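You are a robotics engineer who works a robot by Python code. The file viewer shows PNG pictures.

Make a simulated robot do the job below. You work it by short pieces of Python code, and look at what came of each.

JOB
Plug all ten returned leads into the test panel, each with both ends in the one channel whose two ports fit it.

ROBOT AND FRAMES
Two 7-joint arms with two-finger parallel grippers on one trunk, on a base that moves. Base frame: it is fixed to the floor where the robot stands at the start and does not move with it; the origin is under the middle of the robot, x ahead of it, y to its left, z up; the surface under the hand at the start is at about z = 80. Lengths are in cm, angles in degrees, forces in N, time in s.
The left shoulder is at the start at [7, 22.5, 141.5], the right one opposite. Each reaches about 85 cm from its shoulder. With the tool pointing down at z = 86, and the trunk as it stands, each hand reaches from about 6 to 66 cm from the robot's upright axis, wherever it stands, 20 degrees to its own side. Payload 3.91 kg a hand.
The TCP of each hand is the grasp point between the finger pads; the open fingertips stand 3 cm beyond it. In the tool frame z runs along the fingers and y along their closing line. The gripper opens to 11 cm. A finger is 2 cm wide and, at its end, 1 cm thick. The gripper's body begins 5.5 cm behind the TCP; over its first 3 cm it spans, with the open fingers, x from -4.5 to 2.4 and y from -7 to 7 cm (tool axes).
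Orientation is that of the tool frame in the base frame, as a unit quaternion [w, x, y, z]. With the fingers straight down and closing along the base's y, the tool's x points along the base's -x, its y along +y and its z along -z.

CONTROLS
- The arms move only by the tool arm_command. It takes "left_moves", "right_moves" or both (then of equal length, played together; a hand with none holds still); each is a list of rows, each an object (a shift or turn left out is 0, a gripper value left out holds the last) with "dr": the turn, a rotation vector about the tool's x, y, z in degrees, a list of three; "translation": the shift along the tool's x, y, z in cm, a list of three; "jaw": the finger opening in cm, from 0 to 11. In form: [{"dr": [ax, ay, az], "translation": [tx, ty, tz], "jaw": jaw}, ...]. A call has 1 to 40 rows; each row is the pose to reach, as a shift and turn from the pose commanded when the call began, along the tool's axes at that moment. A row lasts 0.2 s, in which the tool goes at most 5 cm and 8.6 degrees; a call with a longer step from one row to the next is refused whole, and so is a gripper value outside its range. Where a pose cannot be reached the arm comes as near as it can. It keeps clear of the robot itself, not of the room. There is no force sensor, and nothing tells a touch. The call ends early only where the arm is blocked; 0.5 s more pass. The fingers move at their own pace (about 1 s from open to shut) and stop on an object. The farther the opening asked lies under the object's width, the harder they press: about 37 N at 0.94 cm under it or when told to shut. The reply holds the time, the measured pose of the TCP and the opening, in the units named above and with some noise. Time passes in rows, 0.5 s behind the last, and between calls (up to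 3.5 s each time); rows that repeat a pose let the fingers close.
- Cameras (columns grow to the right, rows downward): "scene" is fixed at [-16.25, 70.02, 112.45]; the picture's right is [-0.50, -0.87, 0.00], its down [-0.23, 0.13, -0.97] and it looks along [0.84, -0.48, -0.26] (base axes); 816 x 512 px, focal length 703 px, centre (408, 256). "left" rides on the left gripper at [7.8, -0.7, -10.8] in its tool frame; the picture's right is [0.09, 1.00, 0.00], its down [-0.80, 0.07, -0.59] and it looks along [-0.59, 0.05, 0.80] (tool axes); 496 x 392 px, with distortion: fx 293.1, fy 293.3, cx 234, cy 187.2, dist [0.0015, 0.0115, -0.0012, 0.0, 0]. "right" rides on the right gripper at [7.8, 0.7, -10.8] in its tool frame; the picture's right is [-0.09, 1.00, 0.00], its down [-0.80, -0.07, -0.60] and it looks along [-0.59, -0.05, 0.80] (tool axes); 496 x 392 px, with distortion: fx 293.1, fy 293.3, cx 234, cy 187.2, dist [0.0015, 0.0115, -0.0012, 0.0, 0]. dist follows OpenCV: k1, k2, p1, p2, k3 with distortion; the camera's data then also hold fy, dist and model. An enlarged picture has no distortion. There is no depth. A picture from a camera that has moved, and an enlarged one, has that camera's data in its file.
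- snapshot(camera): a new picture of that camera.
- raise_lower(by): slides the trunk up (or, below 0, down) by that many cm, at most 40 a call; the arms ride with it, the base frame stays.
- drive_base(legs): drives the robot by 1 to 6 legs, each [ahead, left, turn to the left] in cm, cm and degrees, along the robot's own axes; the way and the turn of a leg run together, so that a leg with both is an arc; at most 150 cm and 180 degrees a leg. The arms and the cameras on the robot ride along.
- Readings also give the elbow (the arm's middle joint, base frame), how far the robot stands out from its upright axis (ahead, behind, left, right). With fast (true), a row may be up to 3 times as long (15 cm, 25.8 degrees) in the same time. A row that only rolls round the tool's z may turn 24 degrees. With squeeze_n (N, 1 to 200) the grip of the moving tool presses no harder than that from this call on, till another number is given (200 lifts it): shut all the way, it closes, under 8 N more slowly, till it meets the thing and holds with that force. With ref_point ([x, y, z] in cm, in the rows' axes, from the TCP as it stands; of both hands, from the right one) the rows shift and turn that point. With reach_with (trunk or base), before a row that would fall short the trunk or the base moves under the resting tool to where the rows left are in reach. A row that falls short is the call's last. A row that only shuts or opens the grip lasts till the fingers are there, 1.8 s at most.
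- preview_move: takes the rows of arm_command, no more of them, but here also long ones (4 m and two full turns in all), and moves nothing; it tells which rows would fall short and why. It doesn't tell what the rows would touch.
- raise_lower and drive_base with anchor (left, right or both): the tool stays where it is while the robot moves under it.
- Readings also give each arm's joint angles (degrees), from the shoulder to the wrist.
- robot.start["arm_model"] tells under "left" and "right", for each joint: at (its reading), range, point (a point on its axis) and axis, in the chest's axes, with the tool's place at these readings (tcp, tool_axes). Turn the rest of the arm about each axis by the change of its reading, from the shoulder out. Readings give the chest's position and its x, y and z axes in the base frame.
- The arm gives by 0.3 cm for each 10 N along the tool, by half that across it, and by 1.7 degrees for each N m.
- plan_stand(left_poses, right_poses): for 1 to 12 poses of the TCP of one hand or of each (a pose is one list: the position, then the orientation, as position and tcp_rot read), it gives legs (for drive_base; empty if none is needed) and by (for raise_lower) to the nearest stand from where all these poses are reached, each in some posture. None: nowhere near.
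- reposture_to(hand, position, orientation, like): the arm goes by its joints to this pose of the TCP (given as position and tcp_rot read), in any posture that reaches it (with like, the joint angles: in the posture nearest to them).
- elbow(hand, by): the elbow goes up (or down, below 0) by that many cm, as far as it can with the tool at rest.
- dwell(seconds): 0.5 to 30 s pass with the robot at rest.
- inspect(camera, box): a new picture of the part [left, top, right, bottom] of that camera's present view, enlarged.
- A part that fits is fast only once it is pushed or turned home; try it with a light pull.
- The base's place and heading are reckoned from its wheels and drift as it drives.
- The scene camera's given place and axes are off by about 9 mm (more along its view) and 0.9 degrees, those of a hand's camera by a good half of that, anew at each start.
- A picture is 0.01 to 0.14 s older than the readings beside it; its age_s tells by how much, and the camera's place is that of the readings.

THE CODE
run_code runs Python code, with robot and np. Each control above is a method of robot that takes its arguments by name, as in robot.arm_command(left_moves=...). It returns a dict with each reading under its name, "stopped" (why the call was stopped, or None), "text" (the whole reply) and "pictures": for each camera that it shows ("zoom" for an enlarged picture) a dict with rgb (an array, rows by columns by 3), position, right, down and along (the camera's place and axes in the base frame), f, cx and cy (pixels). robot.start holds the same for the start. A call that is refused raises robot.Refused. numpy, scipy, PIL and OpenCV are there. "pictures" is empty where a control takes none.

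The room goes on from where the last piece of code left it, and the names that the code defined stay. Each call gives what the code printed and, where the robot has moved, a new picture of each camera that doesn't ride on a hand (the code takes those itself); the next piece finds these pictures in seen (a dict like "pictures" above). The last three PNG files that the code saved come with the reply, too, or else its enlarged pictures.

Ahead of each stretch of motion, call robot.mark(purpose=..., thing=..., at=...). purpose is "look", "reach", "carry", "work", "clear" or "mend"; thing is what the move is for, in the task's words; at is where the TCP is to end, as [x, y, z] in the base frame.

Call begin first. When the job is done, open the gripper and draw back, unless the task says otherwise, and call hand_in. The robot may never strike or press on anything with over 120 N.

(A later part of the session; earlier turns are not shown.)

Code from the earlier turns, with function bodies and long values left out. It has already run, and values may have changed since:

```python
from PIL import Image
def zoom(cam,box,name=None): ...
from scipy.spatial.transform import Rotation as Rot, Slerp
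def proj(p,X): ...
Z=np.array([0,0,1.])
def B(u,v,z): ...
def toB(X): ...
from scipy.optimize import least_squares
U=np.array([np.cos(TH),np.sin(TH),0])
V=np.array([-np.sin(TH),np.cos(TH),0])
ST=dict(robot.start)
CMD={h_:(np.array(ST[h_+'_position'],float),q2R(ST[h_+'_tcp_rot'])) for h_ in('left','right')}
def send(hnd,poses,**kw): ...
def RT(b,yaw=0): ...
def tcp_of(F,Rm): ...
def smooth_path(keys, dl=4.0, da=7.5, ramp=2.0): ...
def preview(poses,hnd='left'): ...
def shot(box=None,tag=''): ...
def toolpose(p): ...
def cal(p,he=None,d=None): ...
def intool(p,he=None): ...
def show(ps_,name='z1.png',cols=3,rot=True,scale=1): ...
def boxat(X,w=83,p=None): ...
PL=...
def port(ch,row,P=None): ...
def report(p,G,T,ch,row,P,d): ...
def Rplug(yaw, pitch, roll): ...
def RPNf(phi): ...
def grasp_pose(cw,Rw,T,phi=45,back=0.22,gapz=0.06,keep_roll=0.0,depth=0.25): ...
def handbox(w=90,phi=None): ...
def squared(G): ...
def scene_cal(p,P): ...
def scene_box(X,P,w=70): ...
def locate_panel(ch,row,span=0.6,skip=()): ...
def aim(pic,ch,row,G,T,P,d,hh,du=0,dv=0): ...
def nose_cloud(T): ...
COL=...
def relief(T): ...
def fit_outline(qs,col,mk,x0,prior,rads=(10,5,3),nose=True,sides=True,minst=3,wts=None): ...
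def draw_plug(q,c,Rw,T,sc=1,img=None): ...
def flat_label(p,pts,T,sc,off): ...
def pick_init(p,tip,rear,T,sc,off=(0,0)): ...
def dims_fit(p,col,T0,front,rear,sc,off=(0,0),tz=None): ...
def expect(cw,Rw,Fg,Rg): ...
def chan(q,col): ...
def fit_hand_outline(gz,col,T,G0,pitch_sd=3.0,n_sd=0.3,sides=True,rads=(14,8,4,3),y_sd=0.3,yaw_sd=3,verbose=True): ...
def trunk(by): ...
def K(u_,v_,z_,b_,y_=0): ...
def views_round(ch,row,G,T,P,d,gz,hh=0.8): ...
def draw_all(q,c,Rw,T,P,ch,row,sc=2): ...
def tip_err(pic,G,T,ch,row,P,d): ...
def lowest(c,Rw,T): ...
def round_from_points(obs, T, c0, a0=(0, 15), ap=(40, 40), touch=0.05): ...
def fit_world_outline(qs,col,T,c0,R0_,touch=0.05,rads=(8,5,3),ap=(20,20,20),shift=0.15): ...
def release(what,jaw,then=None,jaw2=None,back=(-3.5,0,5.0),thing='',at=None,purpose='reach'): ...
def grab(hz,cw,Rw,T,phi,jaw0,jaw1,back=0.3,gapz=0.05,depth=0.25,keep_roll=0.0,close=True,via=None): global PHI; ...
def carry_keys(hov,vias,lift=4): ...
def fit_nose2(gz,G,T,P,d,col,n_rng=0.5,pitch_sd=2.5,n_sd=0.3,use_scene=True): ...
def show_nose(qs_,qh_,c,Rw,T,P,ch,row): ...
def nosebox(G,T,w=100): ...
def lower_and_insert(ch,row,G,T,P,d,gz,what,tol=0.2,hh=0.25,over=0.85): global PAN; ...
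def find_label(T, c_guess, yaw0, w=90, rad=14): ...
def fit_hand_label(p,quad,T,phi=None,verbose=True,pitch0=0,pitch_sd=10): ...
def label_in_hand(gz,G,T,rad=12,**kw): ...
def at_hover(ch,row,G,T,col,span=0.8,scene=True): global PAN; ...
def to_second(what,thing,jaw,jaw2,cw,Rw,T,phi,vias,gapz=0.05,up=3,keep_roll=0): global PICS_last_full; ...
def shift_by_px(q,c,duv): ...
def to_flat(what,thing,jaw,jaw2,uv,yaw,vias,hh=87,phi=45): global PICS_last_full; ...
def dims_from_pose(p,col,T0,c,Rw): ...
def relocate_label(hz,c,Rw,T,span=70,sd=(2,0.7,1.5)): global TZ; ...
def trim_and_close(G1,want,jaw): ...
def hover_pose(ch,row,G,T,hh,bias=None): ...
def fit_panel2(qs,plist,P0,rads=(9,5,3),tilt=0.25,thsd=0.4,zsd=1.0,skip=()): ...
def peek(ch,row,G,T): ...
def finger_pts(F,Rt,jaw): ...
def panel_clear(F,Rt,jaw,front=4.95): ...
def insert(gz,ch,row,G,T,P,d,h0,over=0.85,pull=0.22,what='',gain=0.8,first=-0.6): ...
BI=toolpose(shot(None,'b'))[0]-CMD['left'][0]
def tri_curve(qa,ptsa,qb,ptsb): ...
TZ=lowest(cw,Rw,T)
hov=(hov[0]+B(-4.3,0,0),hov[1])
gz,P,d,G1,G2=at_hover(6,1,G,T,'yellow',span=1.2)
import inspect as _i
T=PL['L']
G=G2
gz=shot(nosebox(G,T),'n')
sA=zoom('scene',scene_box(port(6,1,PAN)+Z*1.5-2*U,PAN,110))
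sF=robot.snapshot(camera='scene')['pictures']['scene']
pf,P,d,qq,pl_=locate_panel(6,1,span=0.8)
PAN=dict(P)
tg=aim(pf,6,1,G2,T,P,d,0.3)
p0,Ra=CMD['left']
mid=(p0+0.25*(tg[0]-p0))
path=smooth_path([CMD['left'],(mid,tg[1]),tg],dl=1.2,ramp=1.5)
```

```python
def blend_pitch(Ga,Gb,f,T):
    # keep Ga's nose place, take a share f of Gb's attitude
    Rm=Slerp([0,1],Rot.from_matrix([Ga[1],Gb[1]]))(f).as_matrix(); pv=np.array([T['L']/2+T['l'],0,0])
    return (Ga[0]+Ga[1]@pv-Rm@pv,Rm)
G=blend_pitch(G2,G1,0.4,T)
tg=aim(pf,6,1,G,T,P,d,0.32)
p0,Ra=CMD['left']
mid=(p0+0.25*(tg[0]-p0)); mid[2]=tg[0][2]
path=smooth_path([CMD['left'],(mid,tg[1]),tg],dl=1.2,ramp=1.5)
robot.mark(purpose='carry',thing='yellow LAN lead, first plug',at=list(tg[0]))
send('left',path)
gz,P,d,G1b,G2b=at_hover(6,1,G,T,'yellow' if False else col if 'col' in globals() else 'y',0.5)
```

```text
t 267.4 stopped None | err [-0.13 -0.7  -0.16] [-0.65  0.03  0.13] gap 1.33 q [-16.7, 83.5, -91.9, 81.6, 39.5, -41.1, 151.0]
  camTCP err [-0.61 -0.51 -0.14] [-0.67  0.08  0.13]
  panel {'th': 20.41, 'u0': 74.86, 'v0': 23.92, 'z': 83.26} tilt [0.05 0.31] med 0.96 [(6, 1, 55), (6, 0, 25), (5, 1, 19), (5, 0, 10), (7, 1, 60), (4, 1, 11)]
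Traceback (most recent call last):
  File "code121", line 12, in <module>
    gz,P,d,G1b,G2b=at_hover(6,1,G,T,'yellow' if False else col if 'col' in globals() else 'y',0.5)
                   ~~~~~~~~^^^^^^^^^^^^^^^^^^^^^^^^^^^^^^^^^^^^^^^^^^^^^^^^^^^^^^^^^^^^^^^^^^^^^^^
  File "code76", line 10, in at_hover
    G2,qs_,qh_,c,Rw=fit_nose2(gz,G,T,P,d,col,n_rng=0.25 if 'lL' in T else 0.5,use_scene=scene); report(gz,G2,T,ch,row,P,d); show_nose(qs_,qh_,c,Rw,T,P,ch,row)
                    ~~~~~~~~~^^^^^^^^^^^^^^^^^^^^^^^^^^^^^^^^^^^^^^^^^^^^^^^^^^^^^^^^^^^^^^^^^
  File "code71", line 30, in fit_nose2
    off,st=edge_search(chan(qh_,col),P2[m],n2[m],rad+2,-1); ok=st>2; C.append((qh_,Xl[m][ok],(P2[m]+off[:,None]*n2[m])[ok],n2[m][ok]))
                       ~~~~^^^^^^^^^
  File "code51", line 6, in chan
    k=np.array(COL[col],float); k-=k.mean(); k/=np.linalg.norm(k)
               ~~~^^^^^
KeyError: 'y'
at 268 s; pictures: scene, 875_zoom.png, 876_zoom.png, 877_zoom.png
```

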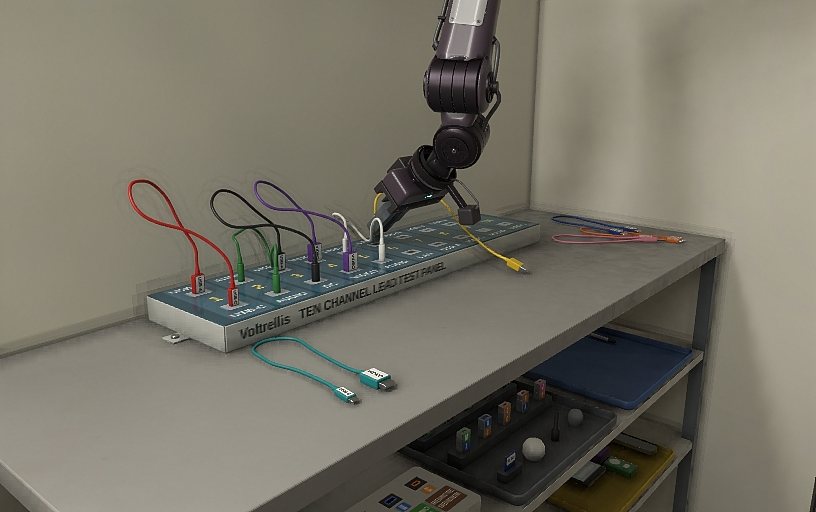

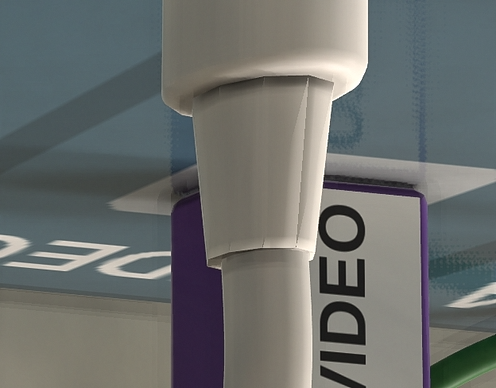

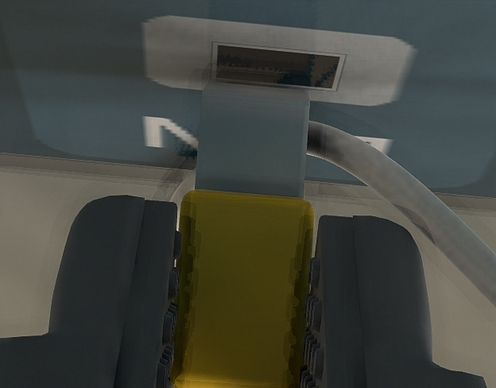

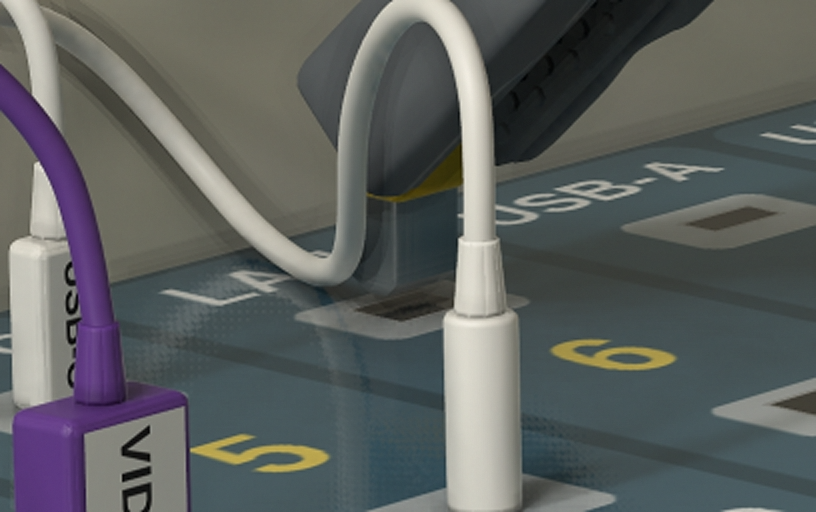

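```python
print(COL.keys())
pf,P,d,qq,pl_=locate_panel(6,1,span=0.8,skip=[(5,0),(4,1)])
print(tip_err(pf,G,T,6,1,P,d))
gz=shot(nosebox(G,T),'g')
G2b,qs_,qh_,c,Rw=fit_nose2(gz,G,T,P,d,'yellow',use_scene=False,n_sd=0.01,pitch_sd=0.2); report(gz,G2b,T,6,1,P,d); show_nose(qs_,qh_,c,Rw,T,P,6,1)
```

```text
dict_keys(['red', 'green', 'black', 'purple', 'white', 'yellow', 'blue', 'teal', 'pink', 'orange'])
  camTCP err [-0.61 -0.5  -0.15] [-0.67  0.09  0.13]
  panel {'th': 20.47, 'u0': 74.83, 'v0': 23.86, 'z': 83.36} tilt [ 0.15 -0.05] med 0.79 [(6, 1, 54), (6, 0, 38), (5, 1, 18), (5, 0, 14), (7, 1, 60), (4, 1, 19)]
[ 0.29 -0.2   0.22]
  nose fit (p,w,n,pitch,yaw) [-0.01 -0.    0.01 -0.25 -0.06] [68, 33] centre-F [-0.04  0.   -0.32]
  tip - port (u,v,z): 0.278 -0.203 0.234  turn about u,v,z [-0.16  0.15  0.14]
at 268 s; pictures: z1.png
```

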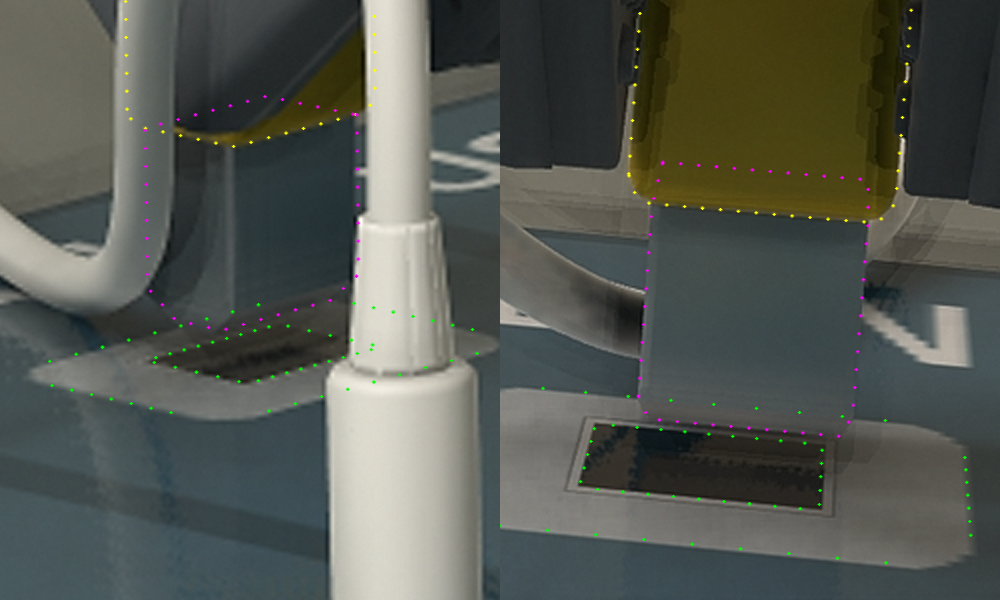

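```python
G=G2b; DU=0.0
ok,info=lower_and_insert(6,1,G,T,P,d,gz,'yellow LAN lead, first plug',over=1.0); print(ok)
```

```text
correction [-0.29  0.2   0.01]
t 268.3 stopped None | err [-0.17 -0.69 -0.2 ] [-0.52  0.07  0.39] gap 1.33 q [-16.9, 83.3, -92.0, 81.9, 40.1, -41.9, 150.5]
  camTCP err [-0.47 -0.52 -0.11] [-0.47 -0.04  0.26]
  panel {'th': 20.36, 'u0': 74.94, 'v0': 24.05, 'z': 83.4} tilt [ 0.21 -0.06] med 0.8 [(6, 1, 54), (6, 0, 49), (5, 1, 24), (5, 0, 9), (7, 1, 60), (4, 1, 18)]
tip err [ 0.06 -0.03  0.26]
t 269.2 stopped None | err [-0.2  -0.73 -0.09] [-0.27 -0.26 -0.15] gap 1.33 q [-17.0, 81.6, -92.0, 79.8, 40.6, -41.5, 150.2]
  lag change [-0.1  -0.04  0.07]
t 270.4 stopped None | err [-0.27 -0.65  0.75] [ 0.03 -1.09 -0.21] gap 1.33 q [-16.9, 79.1, -91.5, 76.4, 40.1, -41.4, 150.5]
  lag change [-0.16  0.04  0.93]
  camTCP err [-0.7  -0.51  0.8 ] [-0.1  -1.03 -0.12]
  panel {'th': 20.33, 'u0': 74.86, 'v0': 24.08, 'z': 83.37} tilt [ 0.25 -0.1 ] med 0.75 [(6, 1, 10), (6, 0, 50), (5, 1, 24), (5, 0, 22), (7, 1, 60), (7, 0, 36), (4, 1, 11)]
  pressed: tip [-0.05  0.02 -1.29]
t 271.1 stopped None | err [-0.25 -0.62 -0.41] [-0.84  0.31 -0.24] gap 1.33 q [-17.2, 80.6, -91.5, 78.4, 39.9, -40.5, 150.7]
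  lag change [-0.01  0.03 -0.24]
  camTCP err [-0.44 -0.55 -0.39] [-0.81  0.33 -0.11]
  panel {'th': 20.36, 'u0': 75.0, 'v0': 23.96, 'z': 83.33} tilt [ 0.19 -0.07] med 0.77 [(6, 1, 10), (6, 0, 39), (5, 1, 24), (5, 0, 22), (7, 1, 60), (7, 0, 24), (4, 1, 12)]
tip [-0.05  0.02 -1.28] of -1.28
True
at 271 s; pictures: scene, z1.png
```

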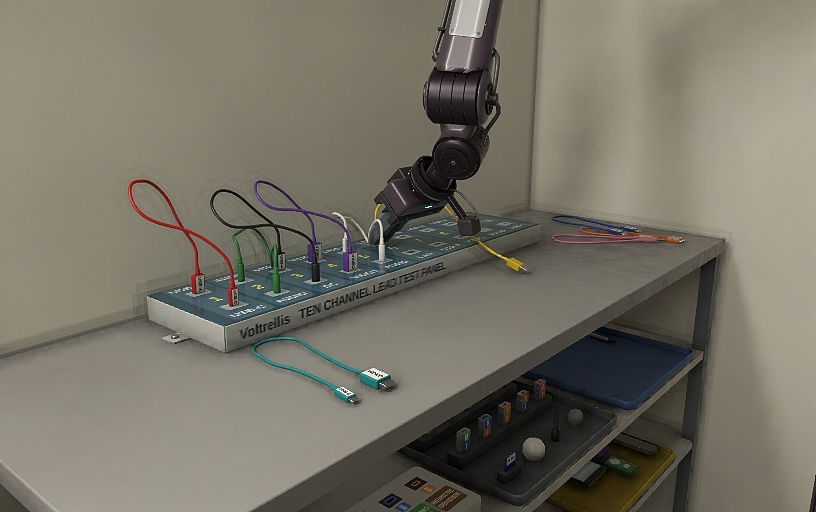

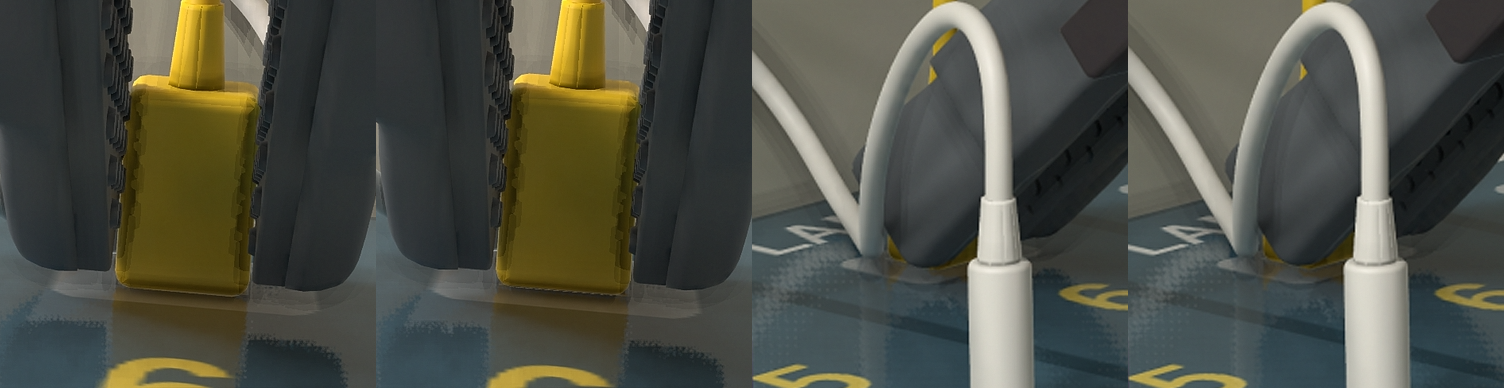

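```python
sA=zoom('scene',[517-40,265-25,517+40,265+25]); Image.fromarray(sA['rgb']).save('z1.png')
sB=zoom('scene',[480-110,240-69,480+110,240+69]); Image.fromarray(sB['rgb']).save('z2.png')
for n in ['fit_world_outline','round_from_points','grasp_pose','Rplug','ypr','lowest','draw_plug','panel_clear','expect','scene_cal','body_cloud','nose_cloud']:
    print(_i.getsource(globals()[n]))
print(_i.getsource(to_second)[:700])
```

```text
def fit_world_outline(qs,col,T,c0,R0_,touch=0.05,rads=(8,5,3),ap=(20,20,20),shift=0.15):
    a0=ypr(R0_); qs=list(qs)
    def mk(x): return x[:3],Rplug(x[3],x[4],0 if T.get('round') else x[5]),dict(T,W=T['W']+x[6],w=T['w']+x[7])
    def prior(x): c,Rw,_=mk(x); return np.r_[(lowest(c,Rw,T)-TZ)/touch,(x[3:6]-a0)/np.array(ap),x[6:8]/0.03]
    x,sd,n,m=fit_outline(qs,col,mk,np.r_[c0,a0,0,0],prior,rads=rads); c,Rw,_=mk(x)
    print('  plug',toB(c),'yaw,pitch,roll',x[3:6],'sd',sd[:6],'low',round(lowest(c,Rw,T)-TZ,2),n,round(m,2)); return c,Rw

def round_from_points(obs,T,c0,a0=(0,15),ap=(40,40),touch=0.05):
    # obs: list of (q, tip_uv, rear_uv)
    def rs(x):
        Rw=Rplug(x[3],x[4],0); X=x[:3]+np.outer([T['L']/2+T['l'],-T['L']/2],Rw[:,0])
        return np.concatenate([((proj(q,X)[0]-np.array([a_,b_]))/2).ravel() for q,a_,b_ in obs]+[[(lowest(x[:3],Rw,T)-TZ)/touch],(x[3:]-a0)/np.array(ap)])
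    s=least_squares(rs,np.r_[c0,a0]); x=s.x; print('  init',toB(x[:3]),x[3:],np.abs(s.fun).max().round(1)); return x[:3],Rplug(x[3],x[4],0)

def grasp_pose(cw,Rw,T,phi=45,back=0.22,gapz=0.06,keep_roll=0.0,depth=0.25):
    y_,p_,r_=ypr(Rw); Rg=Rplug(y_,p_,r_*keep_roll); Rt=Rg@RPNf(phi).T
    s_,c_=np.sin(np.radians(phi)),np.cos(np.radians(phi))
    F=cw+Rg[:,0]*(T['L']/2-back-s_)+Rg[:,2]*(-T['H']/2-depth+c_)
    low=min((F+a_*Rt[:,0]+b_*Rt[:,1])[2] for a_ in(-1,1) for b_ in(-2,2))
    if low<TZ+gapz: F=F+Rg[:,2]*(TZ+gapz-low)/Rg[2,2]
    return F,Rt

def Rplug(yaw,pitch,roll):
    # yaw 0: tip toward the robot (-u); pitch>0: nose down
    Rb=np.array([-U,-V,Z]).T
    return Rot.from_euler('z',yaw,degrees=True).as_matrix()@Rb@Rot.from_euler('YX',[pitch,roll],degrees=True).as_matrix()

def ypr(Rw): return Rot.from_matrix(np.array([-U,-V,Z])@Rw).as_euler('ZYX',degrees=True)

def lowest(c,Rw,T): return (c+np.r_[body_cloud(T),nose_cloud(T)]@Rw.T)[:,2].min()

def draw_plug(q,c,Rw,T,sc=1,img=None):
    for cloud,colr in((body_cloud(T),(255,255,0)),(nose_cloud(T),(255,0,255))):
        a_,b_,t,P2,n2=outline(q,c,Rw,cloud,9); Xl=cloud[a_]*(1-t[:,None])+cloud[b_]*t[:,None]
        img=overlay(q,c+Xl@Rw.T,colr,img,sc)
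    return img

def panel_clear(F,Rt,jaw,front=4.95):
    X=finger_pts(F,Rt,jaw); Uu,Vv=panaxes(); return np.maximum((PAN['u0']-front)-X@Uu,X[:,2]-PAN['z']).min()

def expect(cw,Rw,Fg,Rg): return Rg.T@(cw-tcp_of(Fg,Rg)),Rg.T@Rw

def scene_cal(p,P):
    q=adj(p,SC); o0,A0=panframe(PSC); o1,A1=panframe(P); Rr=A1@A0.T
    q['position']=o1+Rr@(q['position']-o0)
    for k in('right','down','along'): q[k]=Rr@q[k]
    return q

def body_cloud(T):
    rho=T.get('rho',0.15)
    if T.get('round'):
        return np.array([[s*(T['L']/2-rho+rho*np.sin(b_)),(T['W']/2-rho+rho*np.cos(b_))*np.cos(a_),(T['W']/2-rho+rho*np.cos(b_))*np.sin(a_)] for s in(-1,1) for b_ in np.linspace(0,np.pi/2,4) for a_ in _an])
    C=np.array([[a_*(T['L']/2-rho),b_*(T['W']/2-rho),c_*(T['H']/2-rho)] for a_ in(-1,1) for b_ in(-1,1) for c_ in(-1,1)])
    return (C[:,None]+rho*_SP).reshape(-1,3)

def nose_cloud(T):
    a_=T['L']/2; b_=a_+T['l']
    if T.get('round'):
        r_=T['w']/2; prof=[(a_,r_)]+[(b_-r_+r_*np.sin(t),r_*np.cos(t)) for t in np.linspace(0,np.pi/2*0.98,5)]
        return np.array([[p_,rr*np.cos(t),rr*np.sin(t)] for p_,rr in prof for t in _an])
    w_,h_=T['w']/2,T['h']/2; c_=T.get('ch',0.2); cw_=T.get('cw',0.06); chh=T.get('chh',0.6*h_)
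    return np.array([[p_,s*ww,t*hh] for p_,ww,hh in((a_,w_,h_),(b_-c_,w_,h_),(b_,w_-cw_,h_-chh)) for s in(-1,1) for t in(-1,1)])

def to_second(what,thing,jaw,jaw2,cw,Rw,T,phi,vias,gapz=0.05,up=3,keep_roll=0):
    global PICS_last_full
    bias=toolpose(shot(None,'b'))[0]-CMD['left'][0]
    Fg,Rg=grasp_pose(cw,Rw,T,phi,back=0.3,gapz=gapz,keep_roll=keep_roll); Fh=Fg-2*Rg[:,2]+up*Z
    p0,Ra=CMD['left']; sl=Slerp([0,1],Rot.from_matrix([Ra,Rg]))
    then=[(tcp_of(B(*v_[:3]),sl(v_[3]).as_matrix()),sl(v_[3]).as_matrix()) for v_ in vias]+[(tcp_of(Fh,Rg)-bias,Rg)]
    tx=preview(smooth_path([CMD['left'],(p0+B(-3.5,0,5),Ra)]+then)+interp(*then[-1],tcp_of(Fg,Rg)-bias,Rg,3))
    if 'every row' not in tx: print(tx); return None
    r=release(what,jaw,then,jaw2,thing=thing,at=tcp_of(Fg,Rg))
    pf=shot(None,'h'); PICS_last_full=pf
at 271 s; pictures: z1.png, z2.png
```

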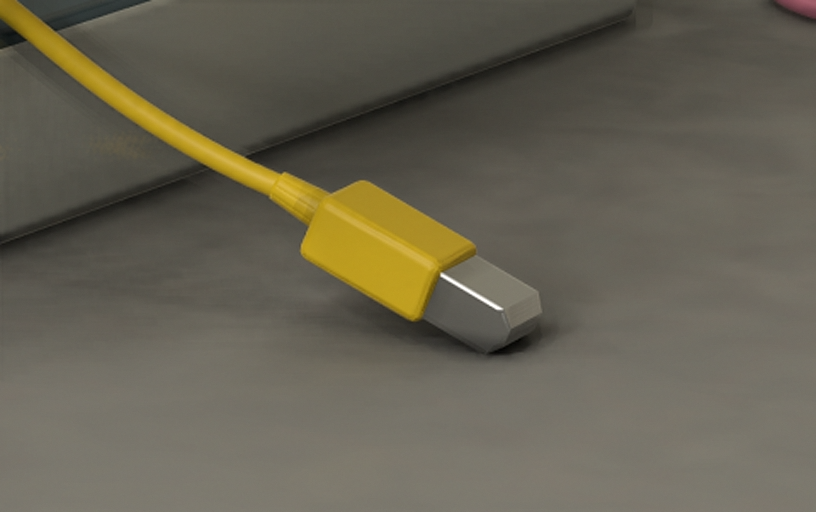

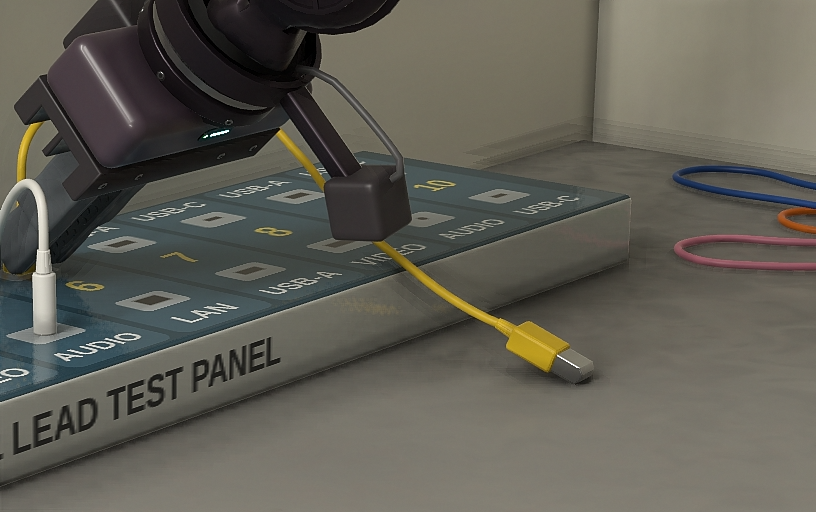

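```python
def lan_from_points(q,pts,c0,a0=(0,20,0),T=None):
    T=T or PL['L']; a_=T['L']/2; b_=a_+T['l']-T['ch']; w_=T['w']/2; h_=T['h']/2
    M={'tlb':(a_,-w_,h_),'tlf':(b_,-w_,h_),'trf':(b_,w_,h_),'trb':(a_,w_,h_),'blf':(b_,-w_,-h_),'blb':(a_,-w_,-h_)}
    X=np.array([M[k] for k in pts]); uv=np.array(list(pts.values()),float)
    s=least_squares(lambda x:np.r_[((proj(q,x[:3]+X@Rplug(*x[3:]).T)[0]-uv)/2).ravel(),(lowest(x[:3],Rplug(*x[3:]),T)-TZ)/0.05,(x[3:]-a0)/40],np.r_[c0,a0]); x=s.x
    print('  init',toB(x[:3]),x[3:],np.abs(s.fun).max().round(1)); return x[:3],Rplug(*x[3:])
q=scene_cal(sA,PAN)
c0,R0_=lan_from_points(q,dict(tlb=(441,272),tlf=(503,309),trf=(538,292),trb=(476,255),blf=(486,352),blb=(424,318)),B(62,-19,81))
cw,Rw=fit_world_outline([q],'yellow',T,c0,R0_,0.05,(6,4,3),(8,8,8))
Image.fromarray(draw_plug(q,cw,Rw,T)).save('z1.png'); print(TZ)
```

```text
init [ 63.8  -19.39  81.05] [ 6.06 19.96 -0.49] 1.0
  plug [ 63.74 -19.25  81.12] yaw,pitch,roll [ 6.53 20.88  2.74] sd [0.13 0.1  0.05 0.57 0.24 0.71] low 0.02 [(0, 'b', 71), (0, 'n', 43)] 0.2
79.91496971292953
at 271 s; pictures: z1.png
```

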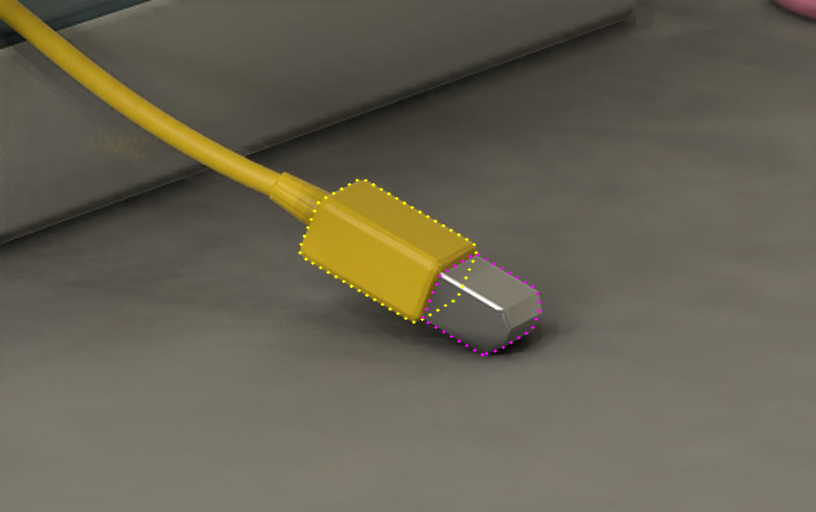

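```python
Fg,Rg=grasp_pose(cw,Rw,T,45,back=0.3); print('F',toB(Fg),'wrist',toB(Fg-22*Rg[:,2]),'clear',panel_clear(Fg,Rg,3.6,4.6))
res=to_second('yellow LAN lead, first plug','yellow LAN lead, second plug',2.7,3.6,cw,Rw,T,45,[(72,-8.5,92.5,0.3),(65,-14.5,90,0.75)])
if res: hz,sA=res
```

```text
F [ 63.67 -19.26  81.02] wrist [ 72.6  -18.24 101.1 ] clear 3.4985137783504143
t 271.9 stopped None | err [ 0.   -0.62 -0.17] [-0.34  0.14 -0.16] gap 2.7 q [-17.1, 80.6, -91.4, 78.4, 39.5, -40.8, 150.5]
t 275.1 stopped None | err [-0.28 -0.9   0.07] [-0.32  0.02  0.27] gap 3.54 q [-13.1, 97.6, -69.7, 92.0, -13.2, 28.8, 164.1]
at 275 s; pictures: scene, z1.png
```

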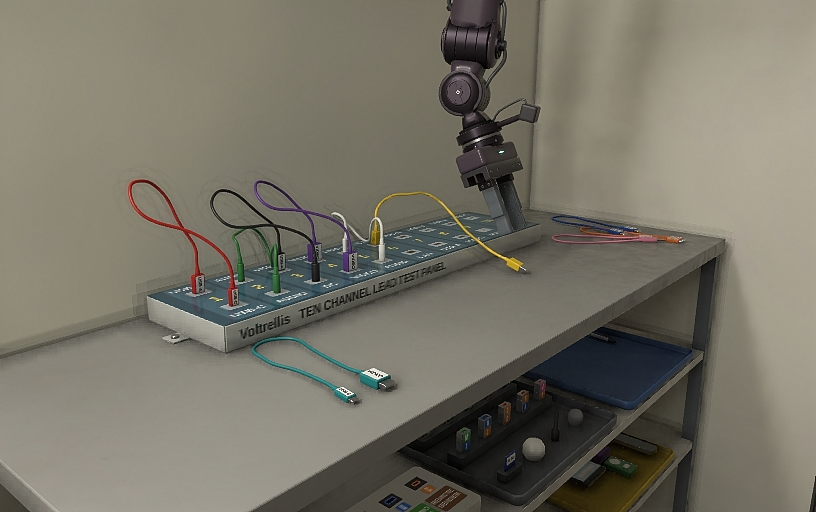

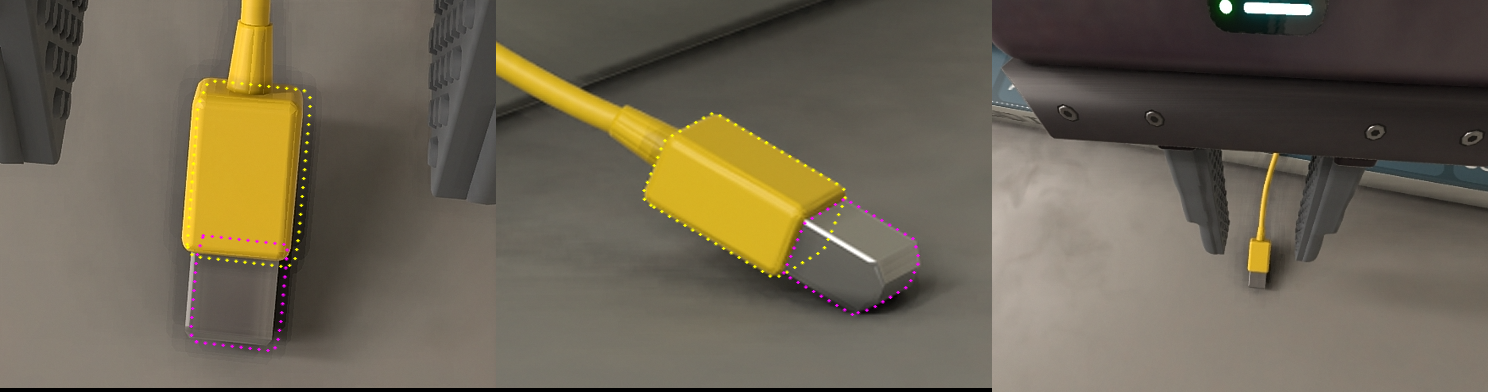

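```python
c1,R1=fit_world_outline([cal(hz)],'yellow',T,cw+0.1*V,Rw,0.08,(10,6,3),(3,1,2))
Image.fromarray(draw_plug(cal(hz),c1,R1,T)[::-1,::-1]).save('z1.png')
```

```text
  plug [ 63.78 -19.16  81.07] yaw,pitch,roll [ 6.45 20.78  0.56] sd [0.   0.   0.04 0.07 0.32 0.34] low -0.0 [(0, 'b', 101), (0, 'n', 48)] 0.18
at 275 s; pictures: z1.png
```

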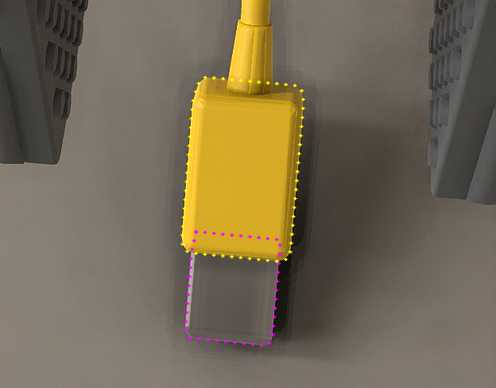

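```python
G=grab(hz,c1,R1,T,45,3.6,2.6,back=0.3,gapz=0.1)
if G is not None:
    gz=shot(handbox(),'g'); show([gz['rgb'][::-1,::-1],draw_plug(intool(gz),*G,T)[::-1,::-1]],rot=False)
```

```text
t 277.1 stopped None | err [-0.08 -0.79 -0.  ] [-0.7   0.12  0.2 ] gap 1.33 q [-12.0, 86.5, -67.2, 81.5, -19.2, 28.0, 158.7]
  expected (p,w,n) [-0.1   0.    0.07] F [ 63.71 -19.17  80.97] wrist [ 72.68 -18.16 101.04]
at 277 s; pictures: scene, z1.png
```

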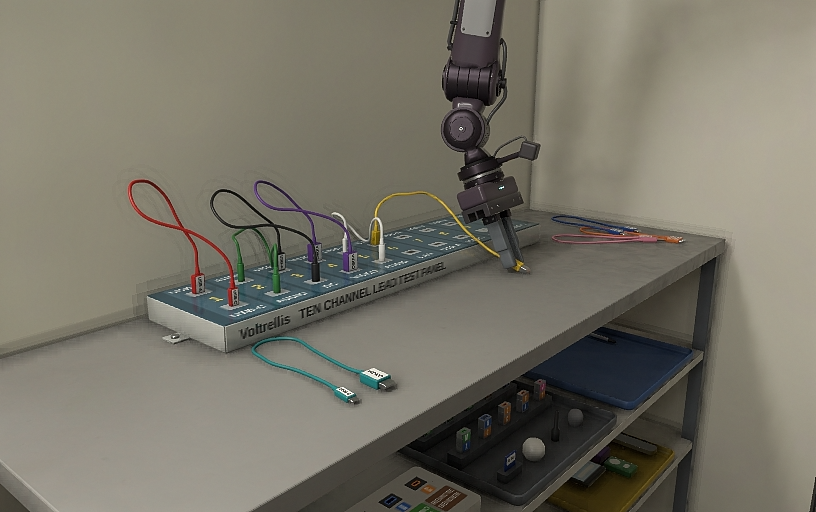

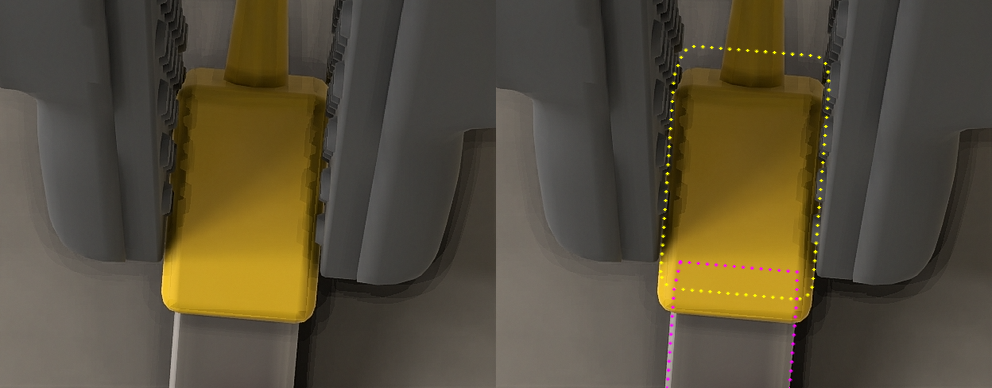

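```python
def outline_in_hand(G,T,col,p0=0.0,n_sd=0.12,pitch_sd=1.0):
    gz=shot(nosebox(G,T,120),'g'); q=intool(gz)
    def mk(x): return G[0]+G[1]@np.array(x[:3]),G[1]@Rot.from_rotvec(np.radians([0,x[3],x[4]])).as_matrix(),T
    x,sd,n,m=fit_outline([q],col,mk,np.array([p0,0,0,0,0.]),lambda x:np.r_[x[2]/n_sd,x[3]/pitch_sd,x[4]/1.0],rads=(8,5,3))
    c,Rm,_=mk(x); print('  in hand',x,n,round(m,2),'centre-F',Rm.T@(c-[0,0,3]))
    Image.fromarray(draw_plug(q,c,Rm,T)[::-1,::-1]).save('z3.png'); return (c,Rm)
Gh=outline_in_hand(G,T,'yellow',0.2)
```

```text
in hand [ 0.18  0.01  0.18 -0.21 -0.41] [(0, 'b', 98), (0, 'n', 52)] 0.57 centre-F [0.08 0.01 0.24]
at 277 s; pictures: z3.png
```

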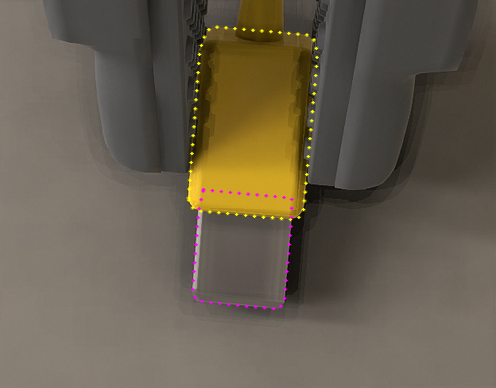

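```python
G=squared((Gh[0]*[1,0,1]-0.08*Gh[1][:,2],Gh[1]))
print(BI)
hov=hover_pose(6,0,G,T,0.8,bias=B(-0.45,-0.5,-0.1))
path=smooth_path(carry_keys(hov,[(65,-12,87,0.4),(69,-6.5,88.3,0.8)],lift=3))
tx=preview(path); print(len(path),tx)
if 'every row' in tx:
    robot.mark(purpose='carry',thing='yellow LAN lead, second plug',at=list(hov[0]))
    send('left',path)
    gz,P,d,G1,G2=at_hover(6,0,G,T,'yellow',0.8)
```

```text
[-0.07 -0.79  0.05]
12 every row is in reach
t 280.0 stopped None | err [-0.11 -1.09 -0.11] [-0.44 -0.03  0.16] gap 1.33 q [-24.1, 83.1, -90.2, 91.9, 51.9, -46.8, 140.7]
  camTCP err [-0.74 -0.88 -0.12] [-0.41 -0.19  0.18]
  panel {'th': 20.42, 'u0': 74.88, 'v0': 23.87, 'z': 83.36} tilt [ 0.22 -0.11] med 0.85 [(6, 0, 60), (6, 1, 7), (5, 0, 19), (5, 1, 25), (7, 0, 60), (7, 1, 60), (4, 0, 22), (4, 1, 23), (8, 1, 60)]
  nose fit (p,w,n,pitch,yaw) [ 0.04 -0.    0.02 -1.46  0.12] [75, 63, 34] centre-F [ 0.12 -0.    0.14]
  tip - port (u,v,z): -0.262 -0.277 0.810  turn about u,v,z [-0.35  1.31  0.12]
at 280 s; pictures: scene, z1.png, z2.png
```

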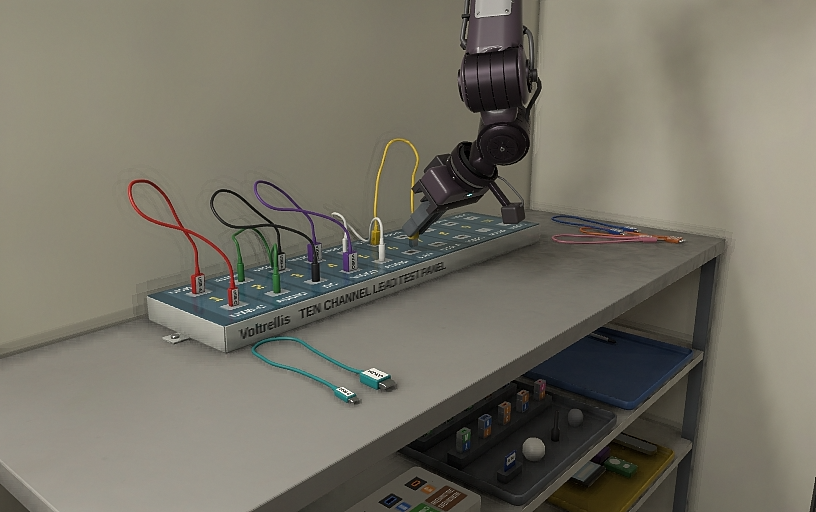

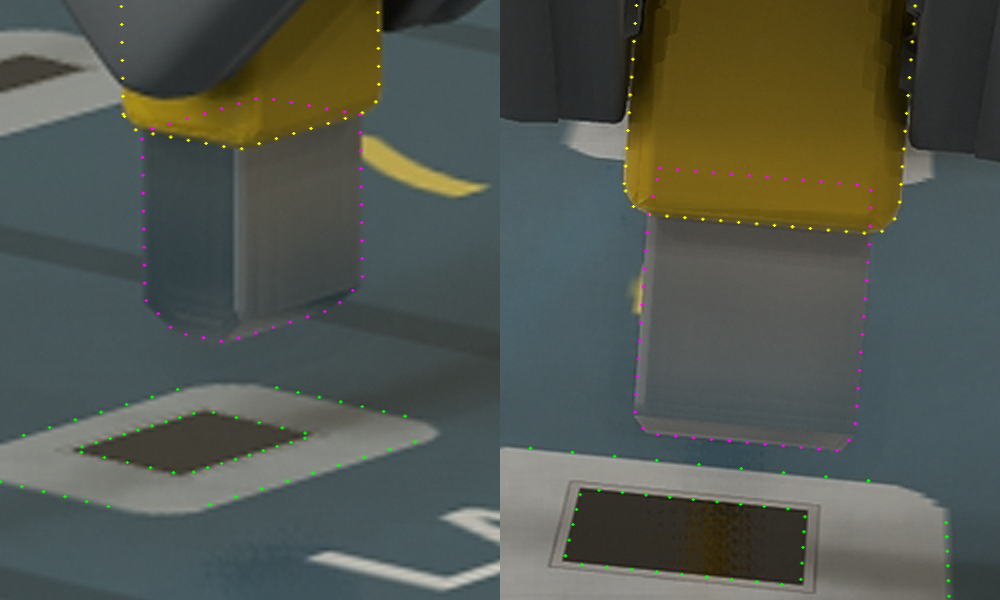

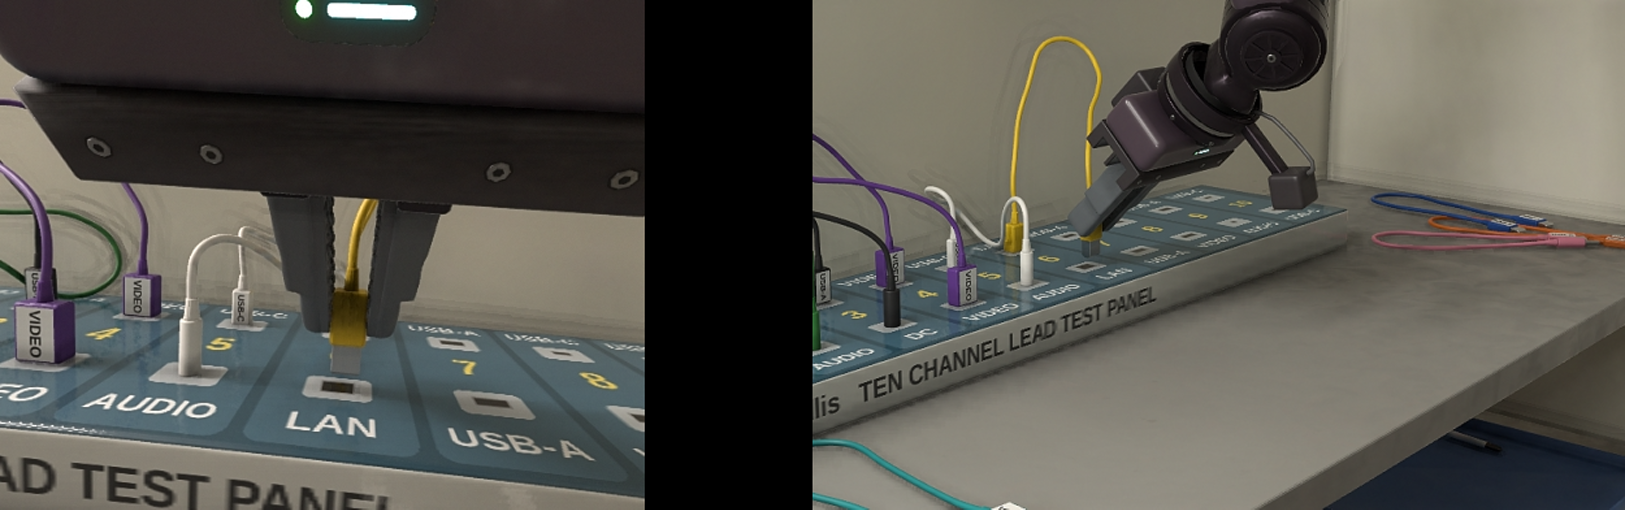

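```python
G=blend_pitch(G2,G1,0.3,T); DU=0.0
ok,info=lower_and_insert(6,0,G,T,P,d,gz,'yellow LAN lead, second plug',over=1.0); print(ok)
```

```text
correction [ 0.19  0.26 -0.59]
t 280.8 stopped None | err [-0.24 -0.9  -0.12] [-0.65 -0.03  0.28] gap 1.33 q [-24.1, 81.4, -90.0, 89.5, 51.8, -47.0, 141.0]
  camTCP err [-0.65 -0.75 -0.14] [-0.59 -0.16  0.25]
  panel {'th': 20.39, 'u0': 74.92, 'v0': 23.88, 'z': 83.35} tilt [ 0.21 -0.  ] med 0.85 [(6, 0, 45), (5, 0, 24), (5, 1, 25), (7, 0, 60), (7, 1, 60), (4, 0, 22), (4, 1, 24), (8, 1, 60)]
tip err [0.03 0.15 0.22]
t 281.7 stopped None | err [-0.24 -0.93  0.09] [-0.59 -0.21 -0.15] gap 1.33 q [-23.9, 80.0, -89.8, 87.9, 51.7, -47.0, 140.4]
  lag change [0.04 0.01 0.21]
t 282.8 stopped None | err [-0.21 -0.85  0.76] [-0.15 -0.87 -0.03] gap 1.33 q [-23.6, 77.8, -89.3, 85.1, 50.9, -47.1, 140.7]
  lag change [0.06 0.01 0.86]
  camTCP err [-0.58 -0.78  0.72] [-0.18 -0.92 -0.06]
  panel {'th': 20.38, 'u0': 75.06, 'v0': 23.87, 'z': 83.26} tilt [ 0.12 -0.  ] med 0.6 [(6, 0, 17), (5, 0, 25), (5, 1, 25), (7, 0, 60), (7, 1, 60), (4, 0, 20), (4, 1, 25), (8, 1, 60)]
  pressed: tip [ 0.02  0.03 -1.31]
t 283.5 stopped None | err [-0.12 -0.83 -0.33] [-0.83  0.26 -0.09] gap 1.33 q [-23.8, 79.1, -89.2, 86.8, 50.4, -46.5, 141.0]
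  lag change [ 0.08  0.02 -0.21]
  camTCP err [-0.63 -0.73 -0.34] [-0.76  0.24 -0.1 ]
  panel {'th': 20.31, 'u0': 74.96, 'v0': 24.0, 'z': 83.45} tilt [ 0.21 -0.31] med 0.66 [(6, 0, 21), (5, 0, 25), (5, 1, 25), (7, 0, 60), (7, 1, 60), (4, 0, 20), (4, 1, 25), (8, 1, 60)]
tip [ 0.01  0.02 -1.31] of -1.28
True
at 283 s; pictures: scene, z1.png
```

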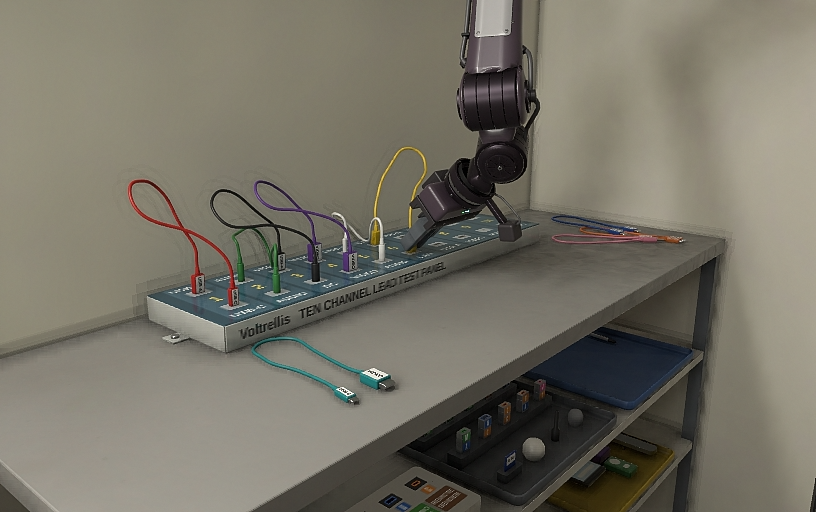

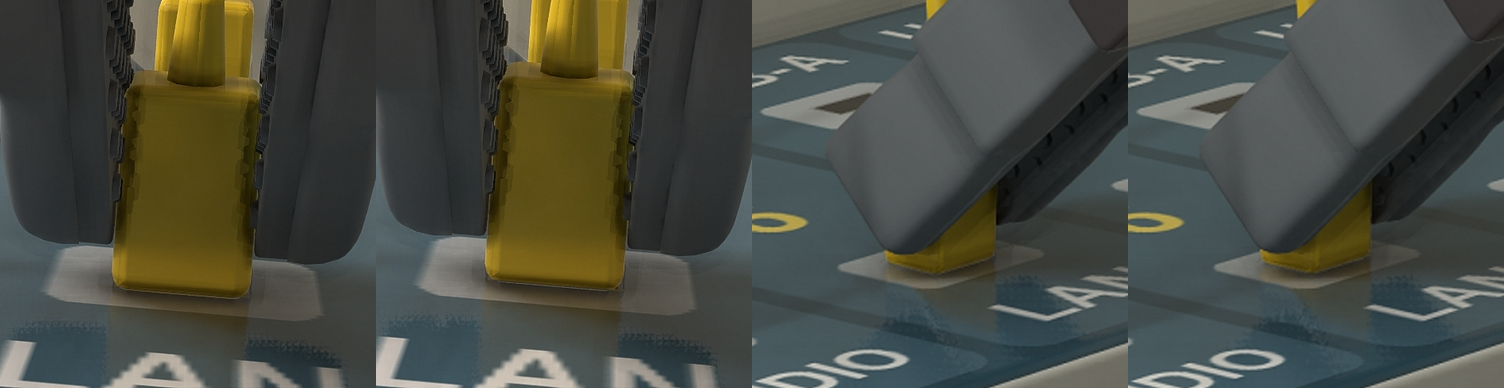

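```python
sA=zoom('scene',[545,185,695,279]); Image.fromarray(sA['rgb']).save('z1.png')
pr=robot.snapshot(camera='right')['pictures']['right']; Image.fromarray(pr['rgb']).save('z2.png')
print({k:v for k,v in ST.items() if k not in('pictures','text')})
```

```text
{'stopped': None, 't': 283.5, 'left_position': [71.51, 17.66, 86.67], 'left_tcp_rot': [0.383, -0.161, 0.907, 0.066], 'left_finger_gap': 1.33, 'left_joint angles': [-23.8, 79.1, -89.2, 86.8, 50.4, -46.5, 141.0], 'left_elbow': [65.33, 9.16, 133.12], 'right_position': [28.21, -44.49, 96.34], 'right_tcp_rot': [-0.001, 0.4, 0.916, -0.002], 'right_finger_gap': 11.01, 'right_joint angles': [-37.5, 32.7, -35.4, 136.5, 6.4, -88.5, 40.3], 'right_elbow': [-7.7, -43.52, 118.3], 'trunk travel left (down, up)': [-89.6, 4.4], 'robot x, y, heading': [24.73, -23.57, -47.1], 'stands out': [26.5, 26.5, 65.1, 45.2], 'chest position': [25.2, -23.16, 139.75], 'chest axes': [[0.6793, -0.7339, -0.0004], [0.7339, 0.6793, -0.0018], [0.0016, 0.0009, 1.0]], 'arm_model': {'left': {'at': [26.97, 76.77, -36.92, 102.56, -83.4, -13.59, 108.81], 'range': [[-66.0, 170.0], [-23.0, 147.0], [-147.0, 147.0], [2.0, 144.0], [-84.0, 84.0], [-115.0, 115.0], [-172.0, 172.0]], 'point': [[6.56, 15.19, 0.07], [6.56, 22.19, 0.09], [7.5, 30.96, -1.72], [11.65, 51.14, -6.27], [38.84, 43.13, -9.81], [38.31, 41.48, -17.11], [38.34, 41.5, -22.61]], 'axis': [[0.0, -1.0, -0.0022], [0.8898, -0.001, 0.4563], [-0.1044, -0.9739, 0.2015], [-0.1793, -0.1808, -0.967], [-0.3147, -0.9208, 0.2305], [-0.9465, 0.3225, -0.0037], [-0.005, -0.0031, 1.0]], 'slides': [False, False, False, False, False, False, False], 'tcp': [38.4, 41.54, -36.11], 'tool_axes': [[-1.0, 0.0001, -0.005], [0.0, 1.0, 0.0031], [0.005, 0.0031, -1.0]]}, 'right': {'at': [12.47, -6.75, -31.65, 97.82, 2.38, -111.83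, 30.07], 'range': [[-66.0, 170.0], [-23.0, 147.0], [-147.0, 147.0], [2.0, 144.0], [-84.0, 84.0], [-115.0, 115.0], [-172.0, 172.0]], 'point': [[6.56, -15.81, 0.01], [6.56, -22.81, -0.01], [8.51, -21.73, -8.73], [14.71, -18.18, -28.58], [37.59, -3.56, -19.67], [43.6, -0.08, -16.84], [43.63, -0.07, -22.34]], 'axis': [[0.0, -1.0, -0.0022], [-0.9757, 0.0005, -0.219], [0.2175, 0.1196, -0.9687], [0.534, -0.8454, 0.0155], [0.3267, 0.1894, -0.926], [0.5012, -0.8654, -0.0002], [0.0053, 0.0033, -1.0]], 'slides': [False, False, False, False, False, False, False], 'tcp': [43.71, -0.02, -35.84], 'tool_axes': [[-1.0, -0.0001, -0.0053], [-0.0001, 1.0, 0.0033], [0.0053, 0.0033, -1.0]]}}, "right joints allow a turn about the tool's z of": [160.0, -250.0], "left joints allow a turn about the tool's z of": [320.0, -30.0]}
at 283 s; pictures: z1.png, z2.png
```

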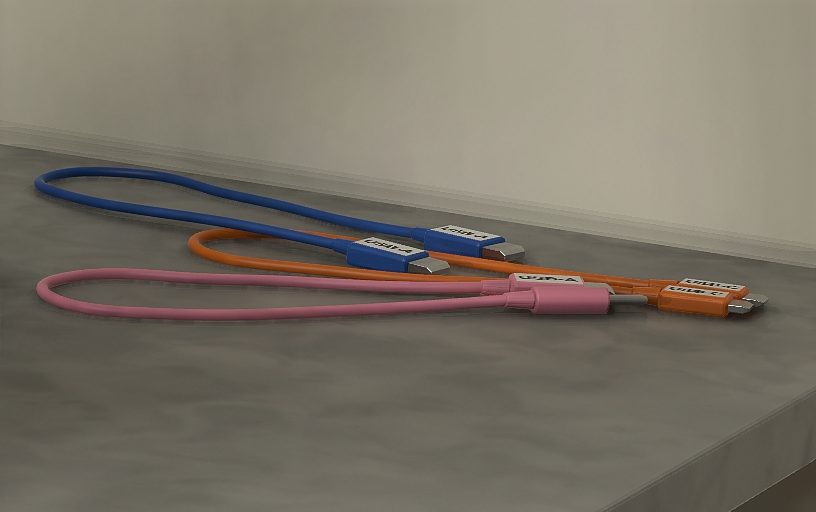

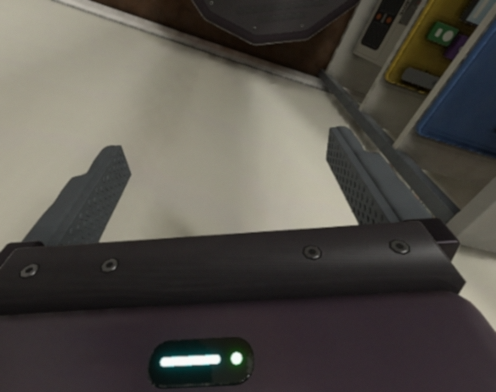

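```python
bias=toolpose(shot(None,'b'))[0]-CMD['left'][0]; print(toB(bias))
Rg=RT(-45,-11.5); p0,Ra=CMD['left']; sl=Slerp([0,1],Rot.from_matrix([Ra,Rg]))
def mkthen(vias,end,Rg):
    sl=Slerp([0,1],Rot.from_matrix([CMD['left'][1],Rg]))
    return [(tcp_of(B(*v_[:3]),sl(v_[3]).as_matrix()),sl(v_[3]).as_matrix()) for v_ in vias]+[(tcp_of(B(*end),Rg),Rg)]
for hh in (87,85,83,80.6):
    then=mkthen([(65,-14,91,0.4),(62,-35,89,0.85)],(63.2,-52.2,hh),Rg)
    print(hh,preview(smooth_path([CMD['left'],(p0+B(-3.5,0,5),Ra)]+then)))
```

```text
[-0.63 -0.73 -0.34]
87 every row is in reach
85 every row is in reach
83 every row is in reach
80.6 every row is in reach
at 283 s; pictures: scene
```

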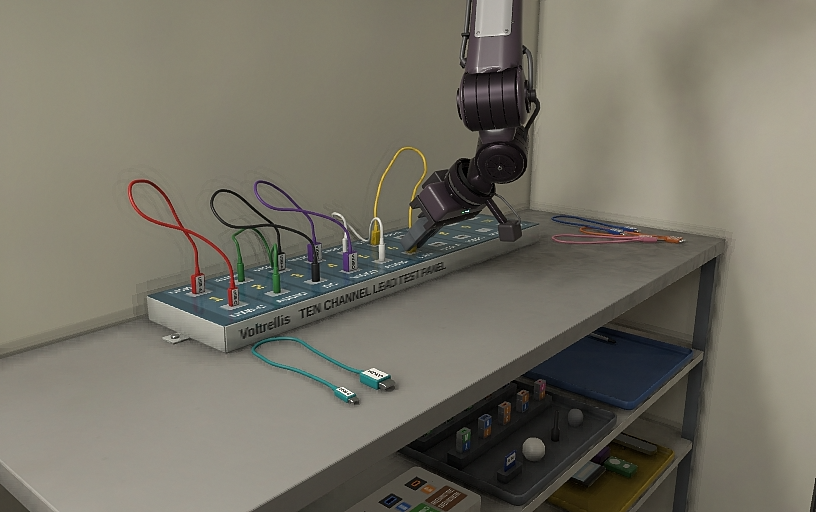

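```python
then=mkthen([(65,-14,91,0.4),(62,-35,89,0.85)],(63.4,-51.6,86.0),RT(-45,-7))
r=release('yellow LAN lead, second plug',2.8,then,2.8,thing='blue USB-A lead, first plug',at=tcp_of(B(62.4,-52.2,80.6),Rg))
pf=shot(None,'h'); T=PL['A']
hz=shot(boxat(B(63,-52.4,80.5),150),'h')
show([pf['rgb'][::-1,::-1],hz['rgb'][::-1,::-1]],rot=False,scale=1.5)
```

```text
t 284.2 stopped None | err [-0.04 -1.   -0.19] [-0.33  0.09 -0.02] gap 2.83 q [-23.7, 79.1, -89.1, 86.8, 50.2, -46.9, 140.7]
t 289.3 stopped None | err [-0.14 -0.56  0.29] [-0.46  0.03 -0.01] gap 2.83 q [58.9, 32.4, -123.7, 23.1, -73.3, 69.1, 135.5]
at 289 s; pictures: scene, z1.png
```

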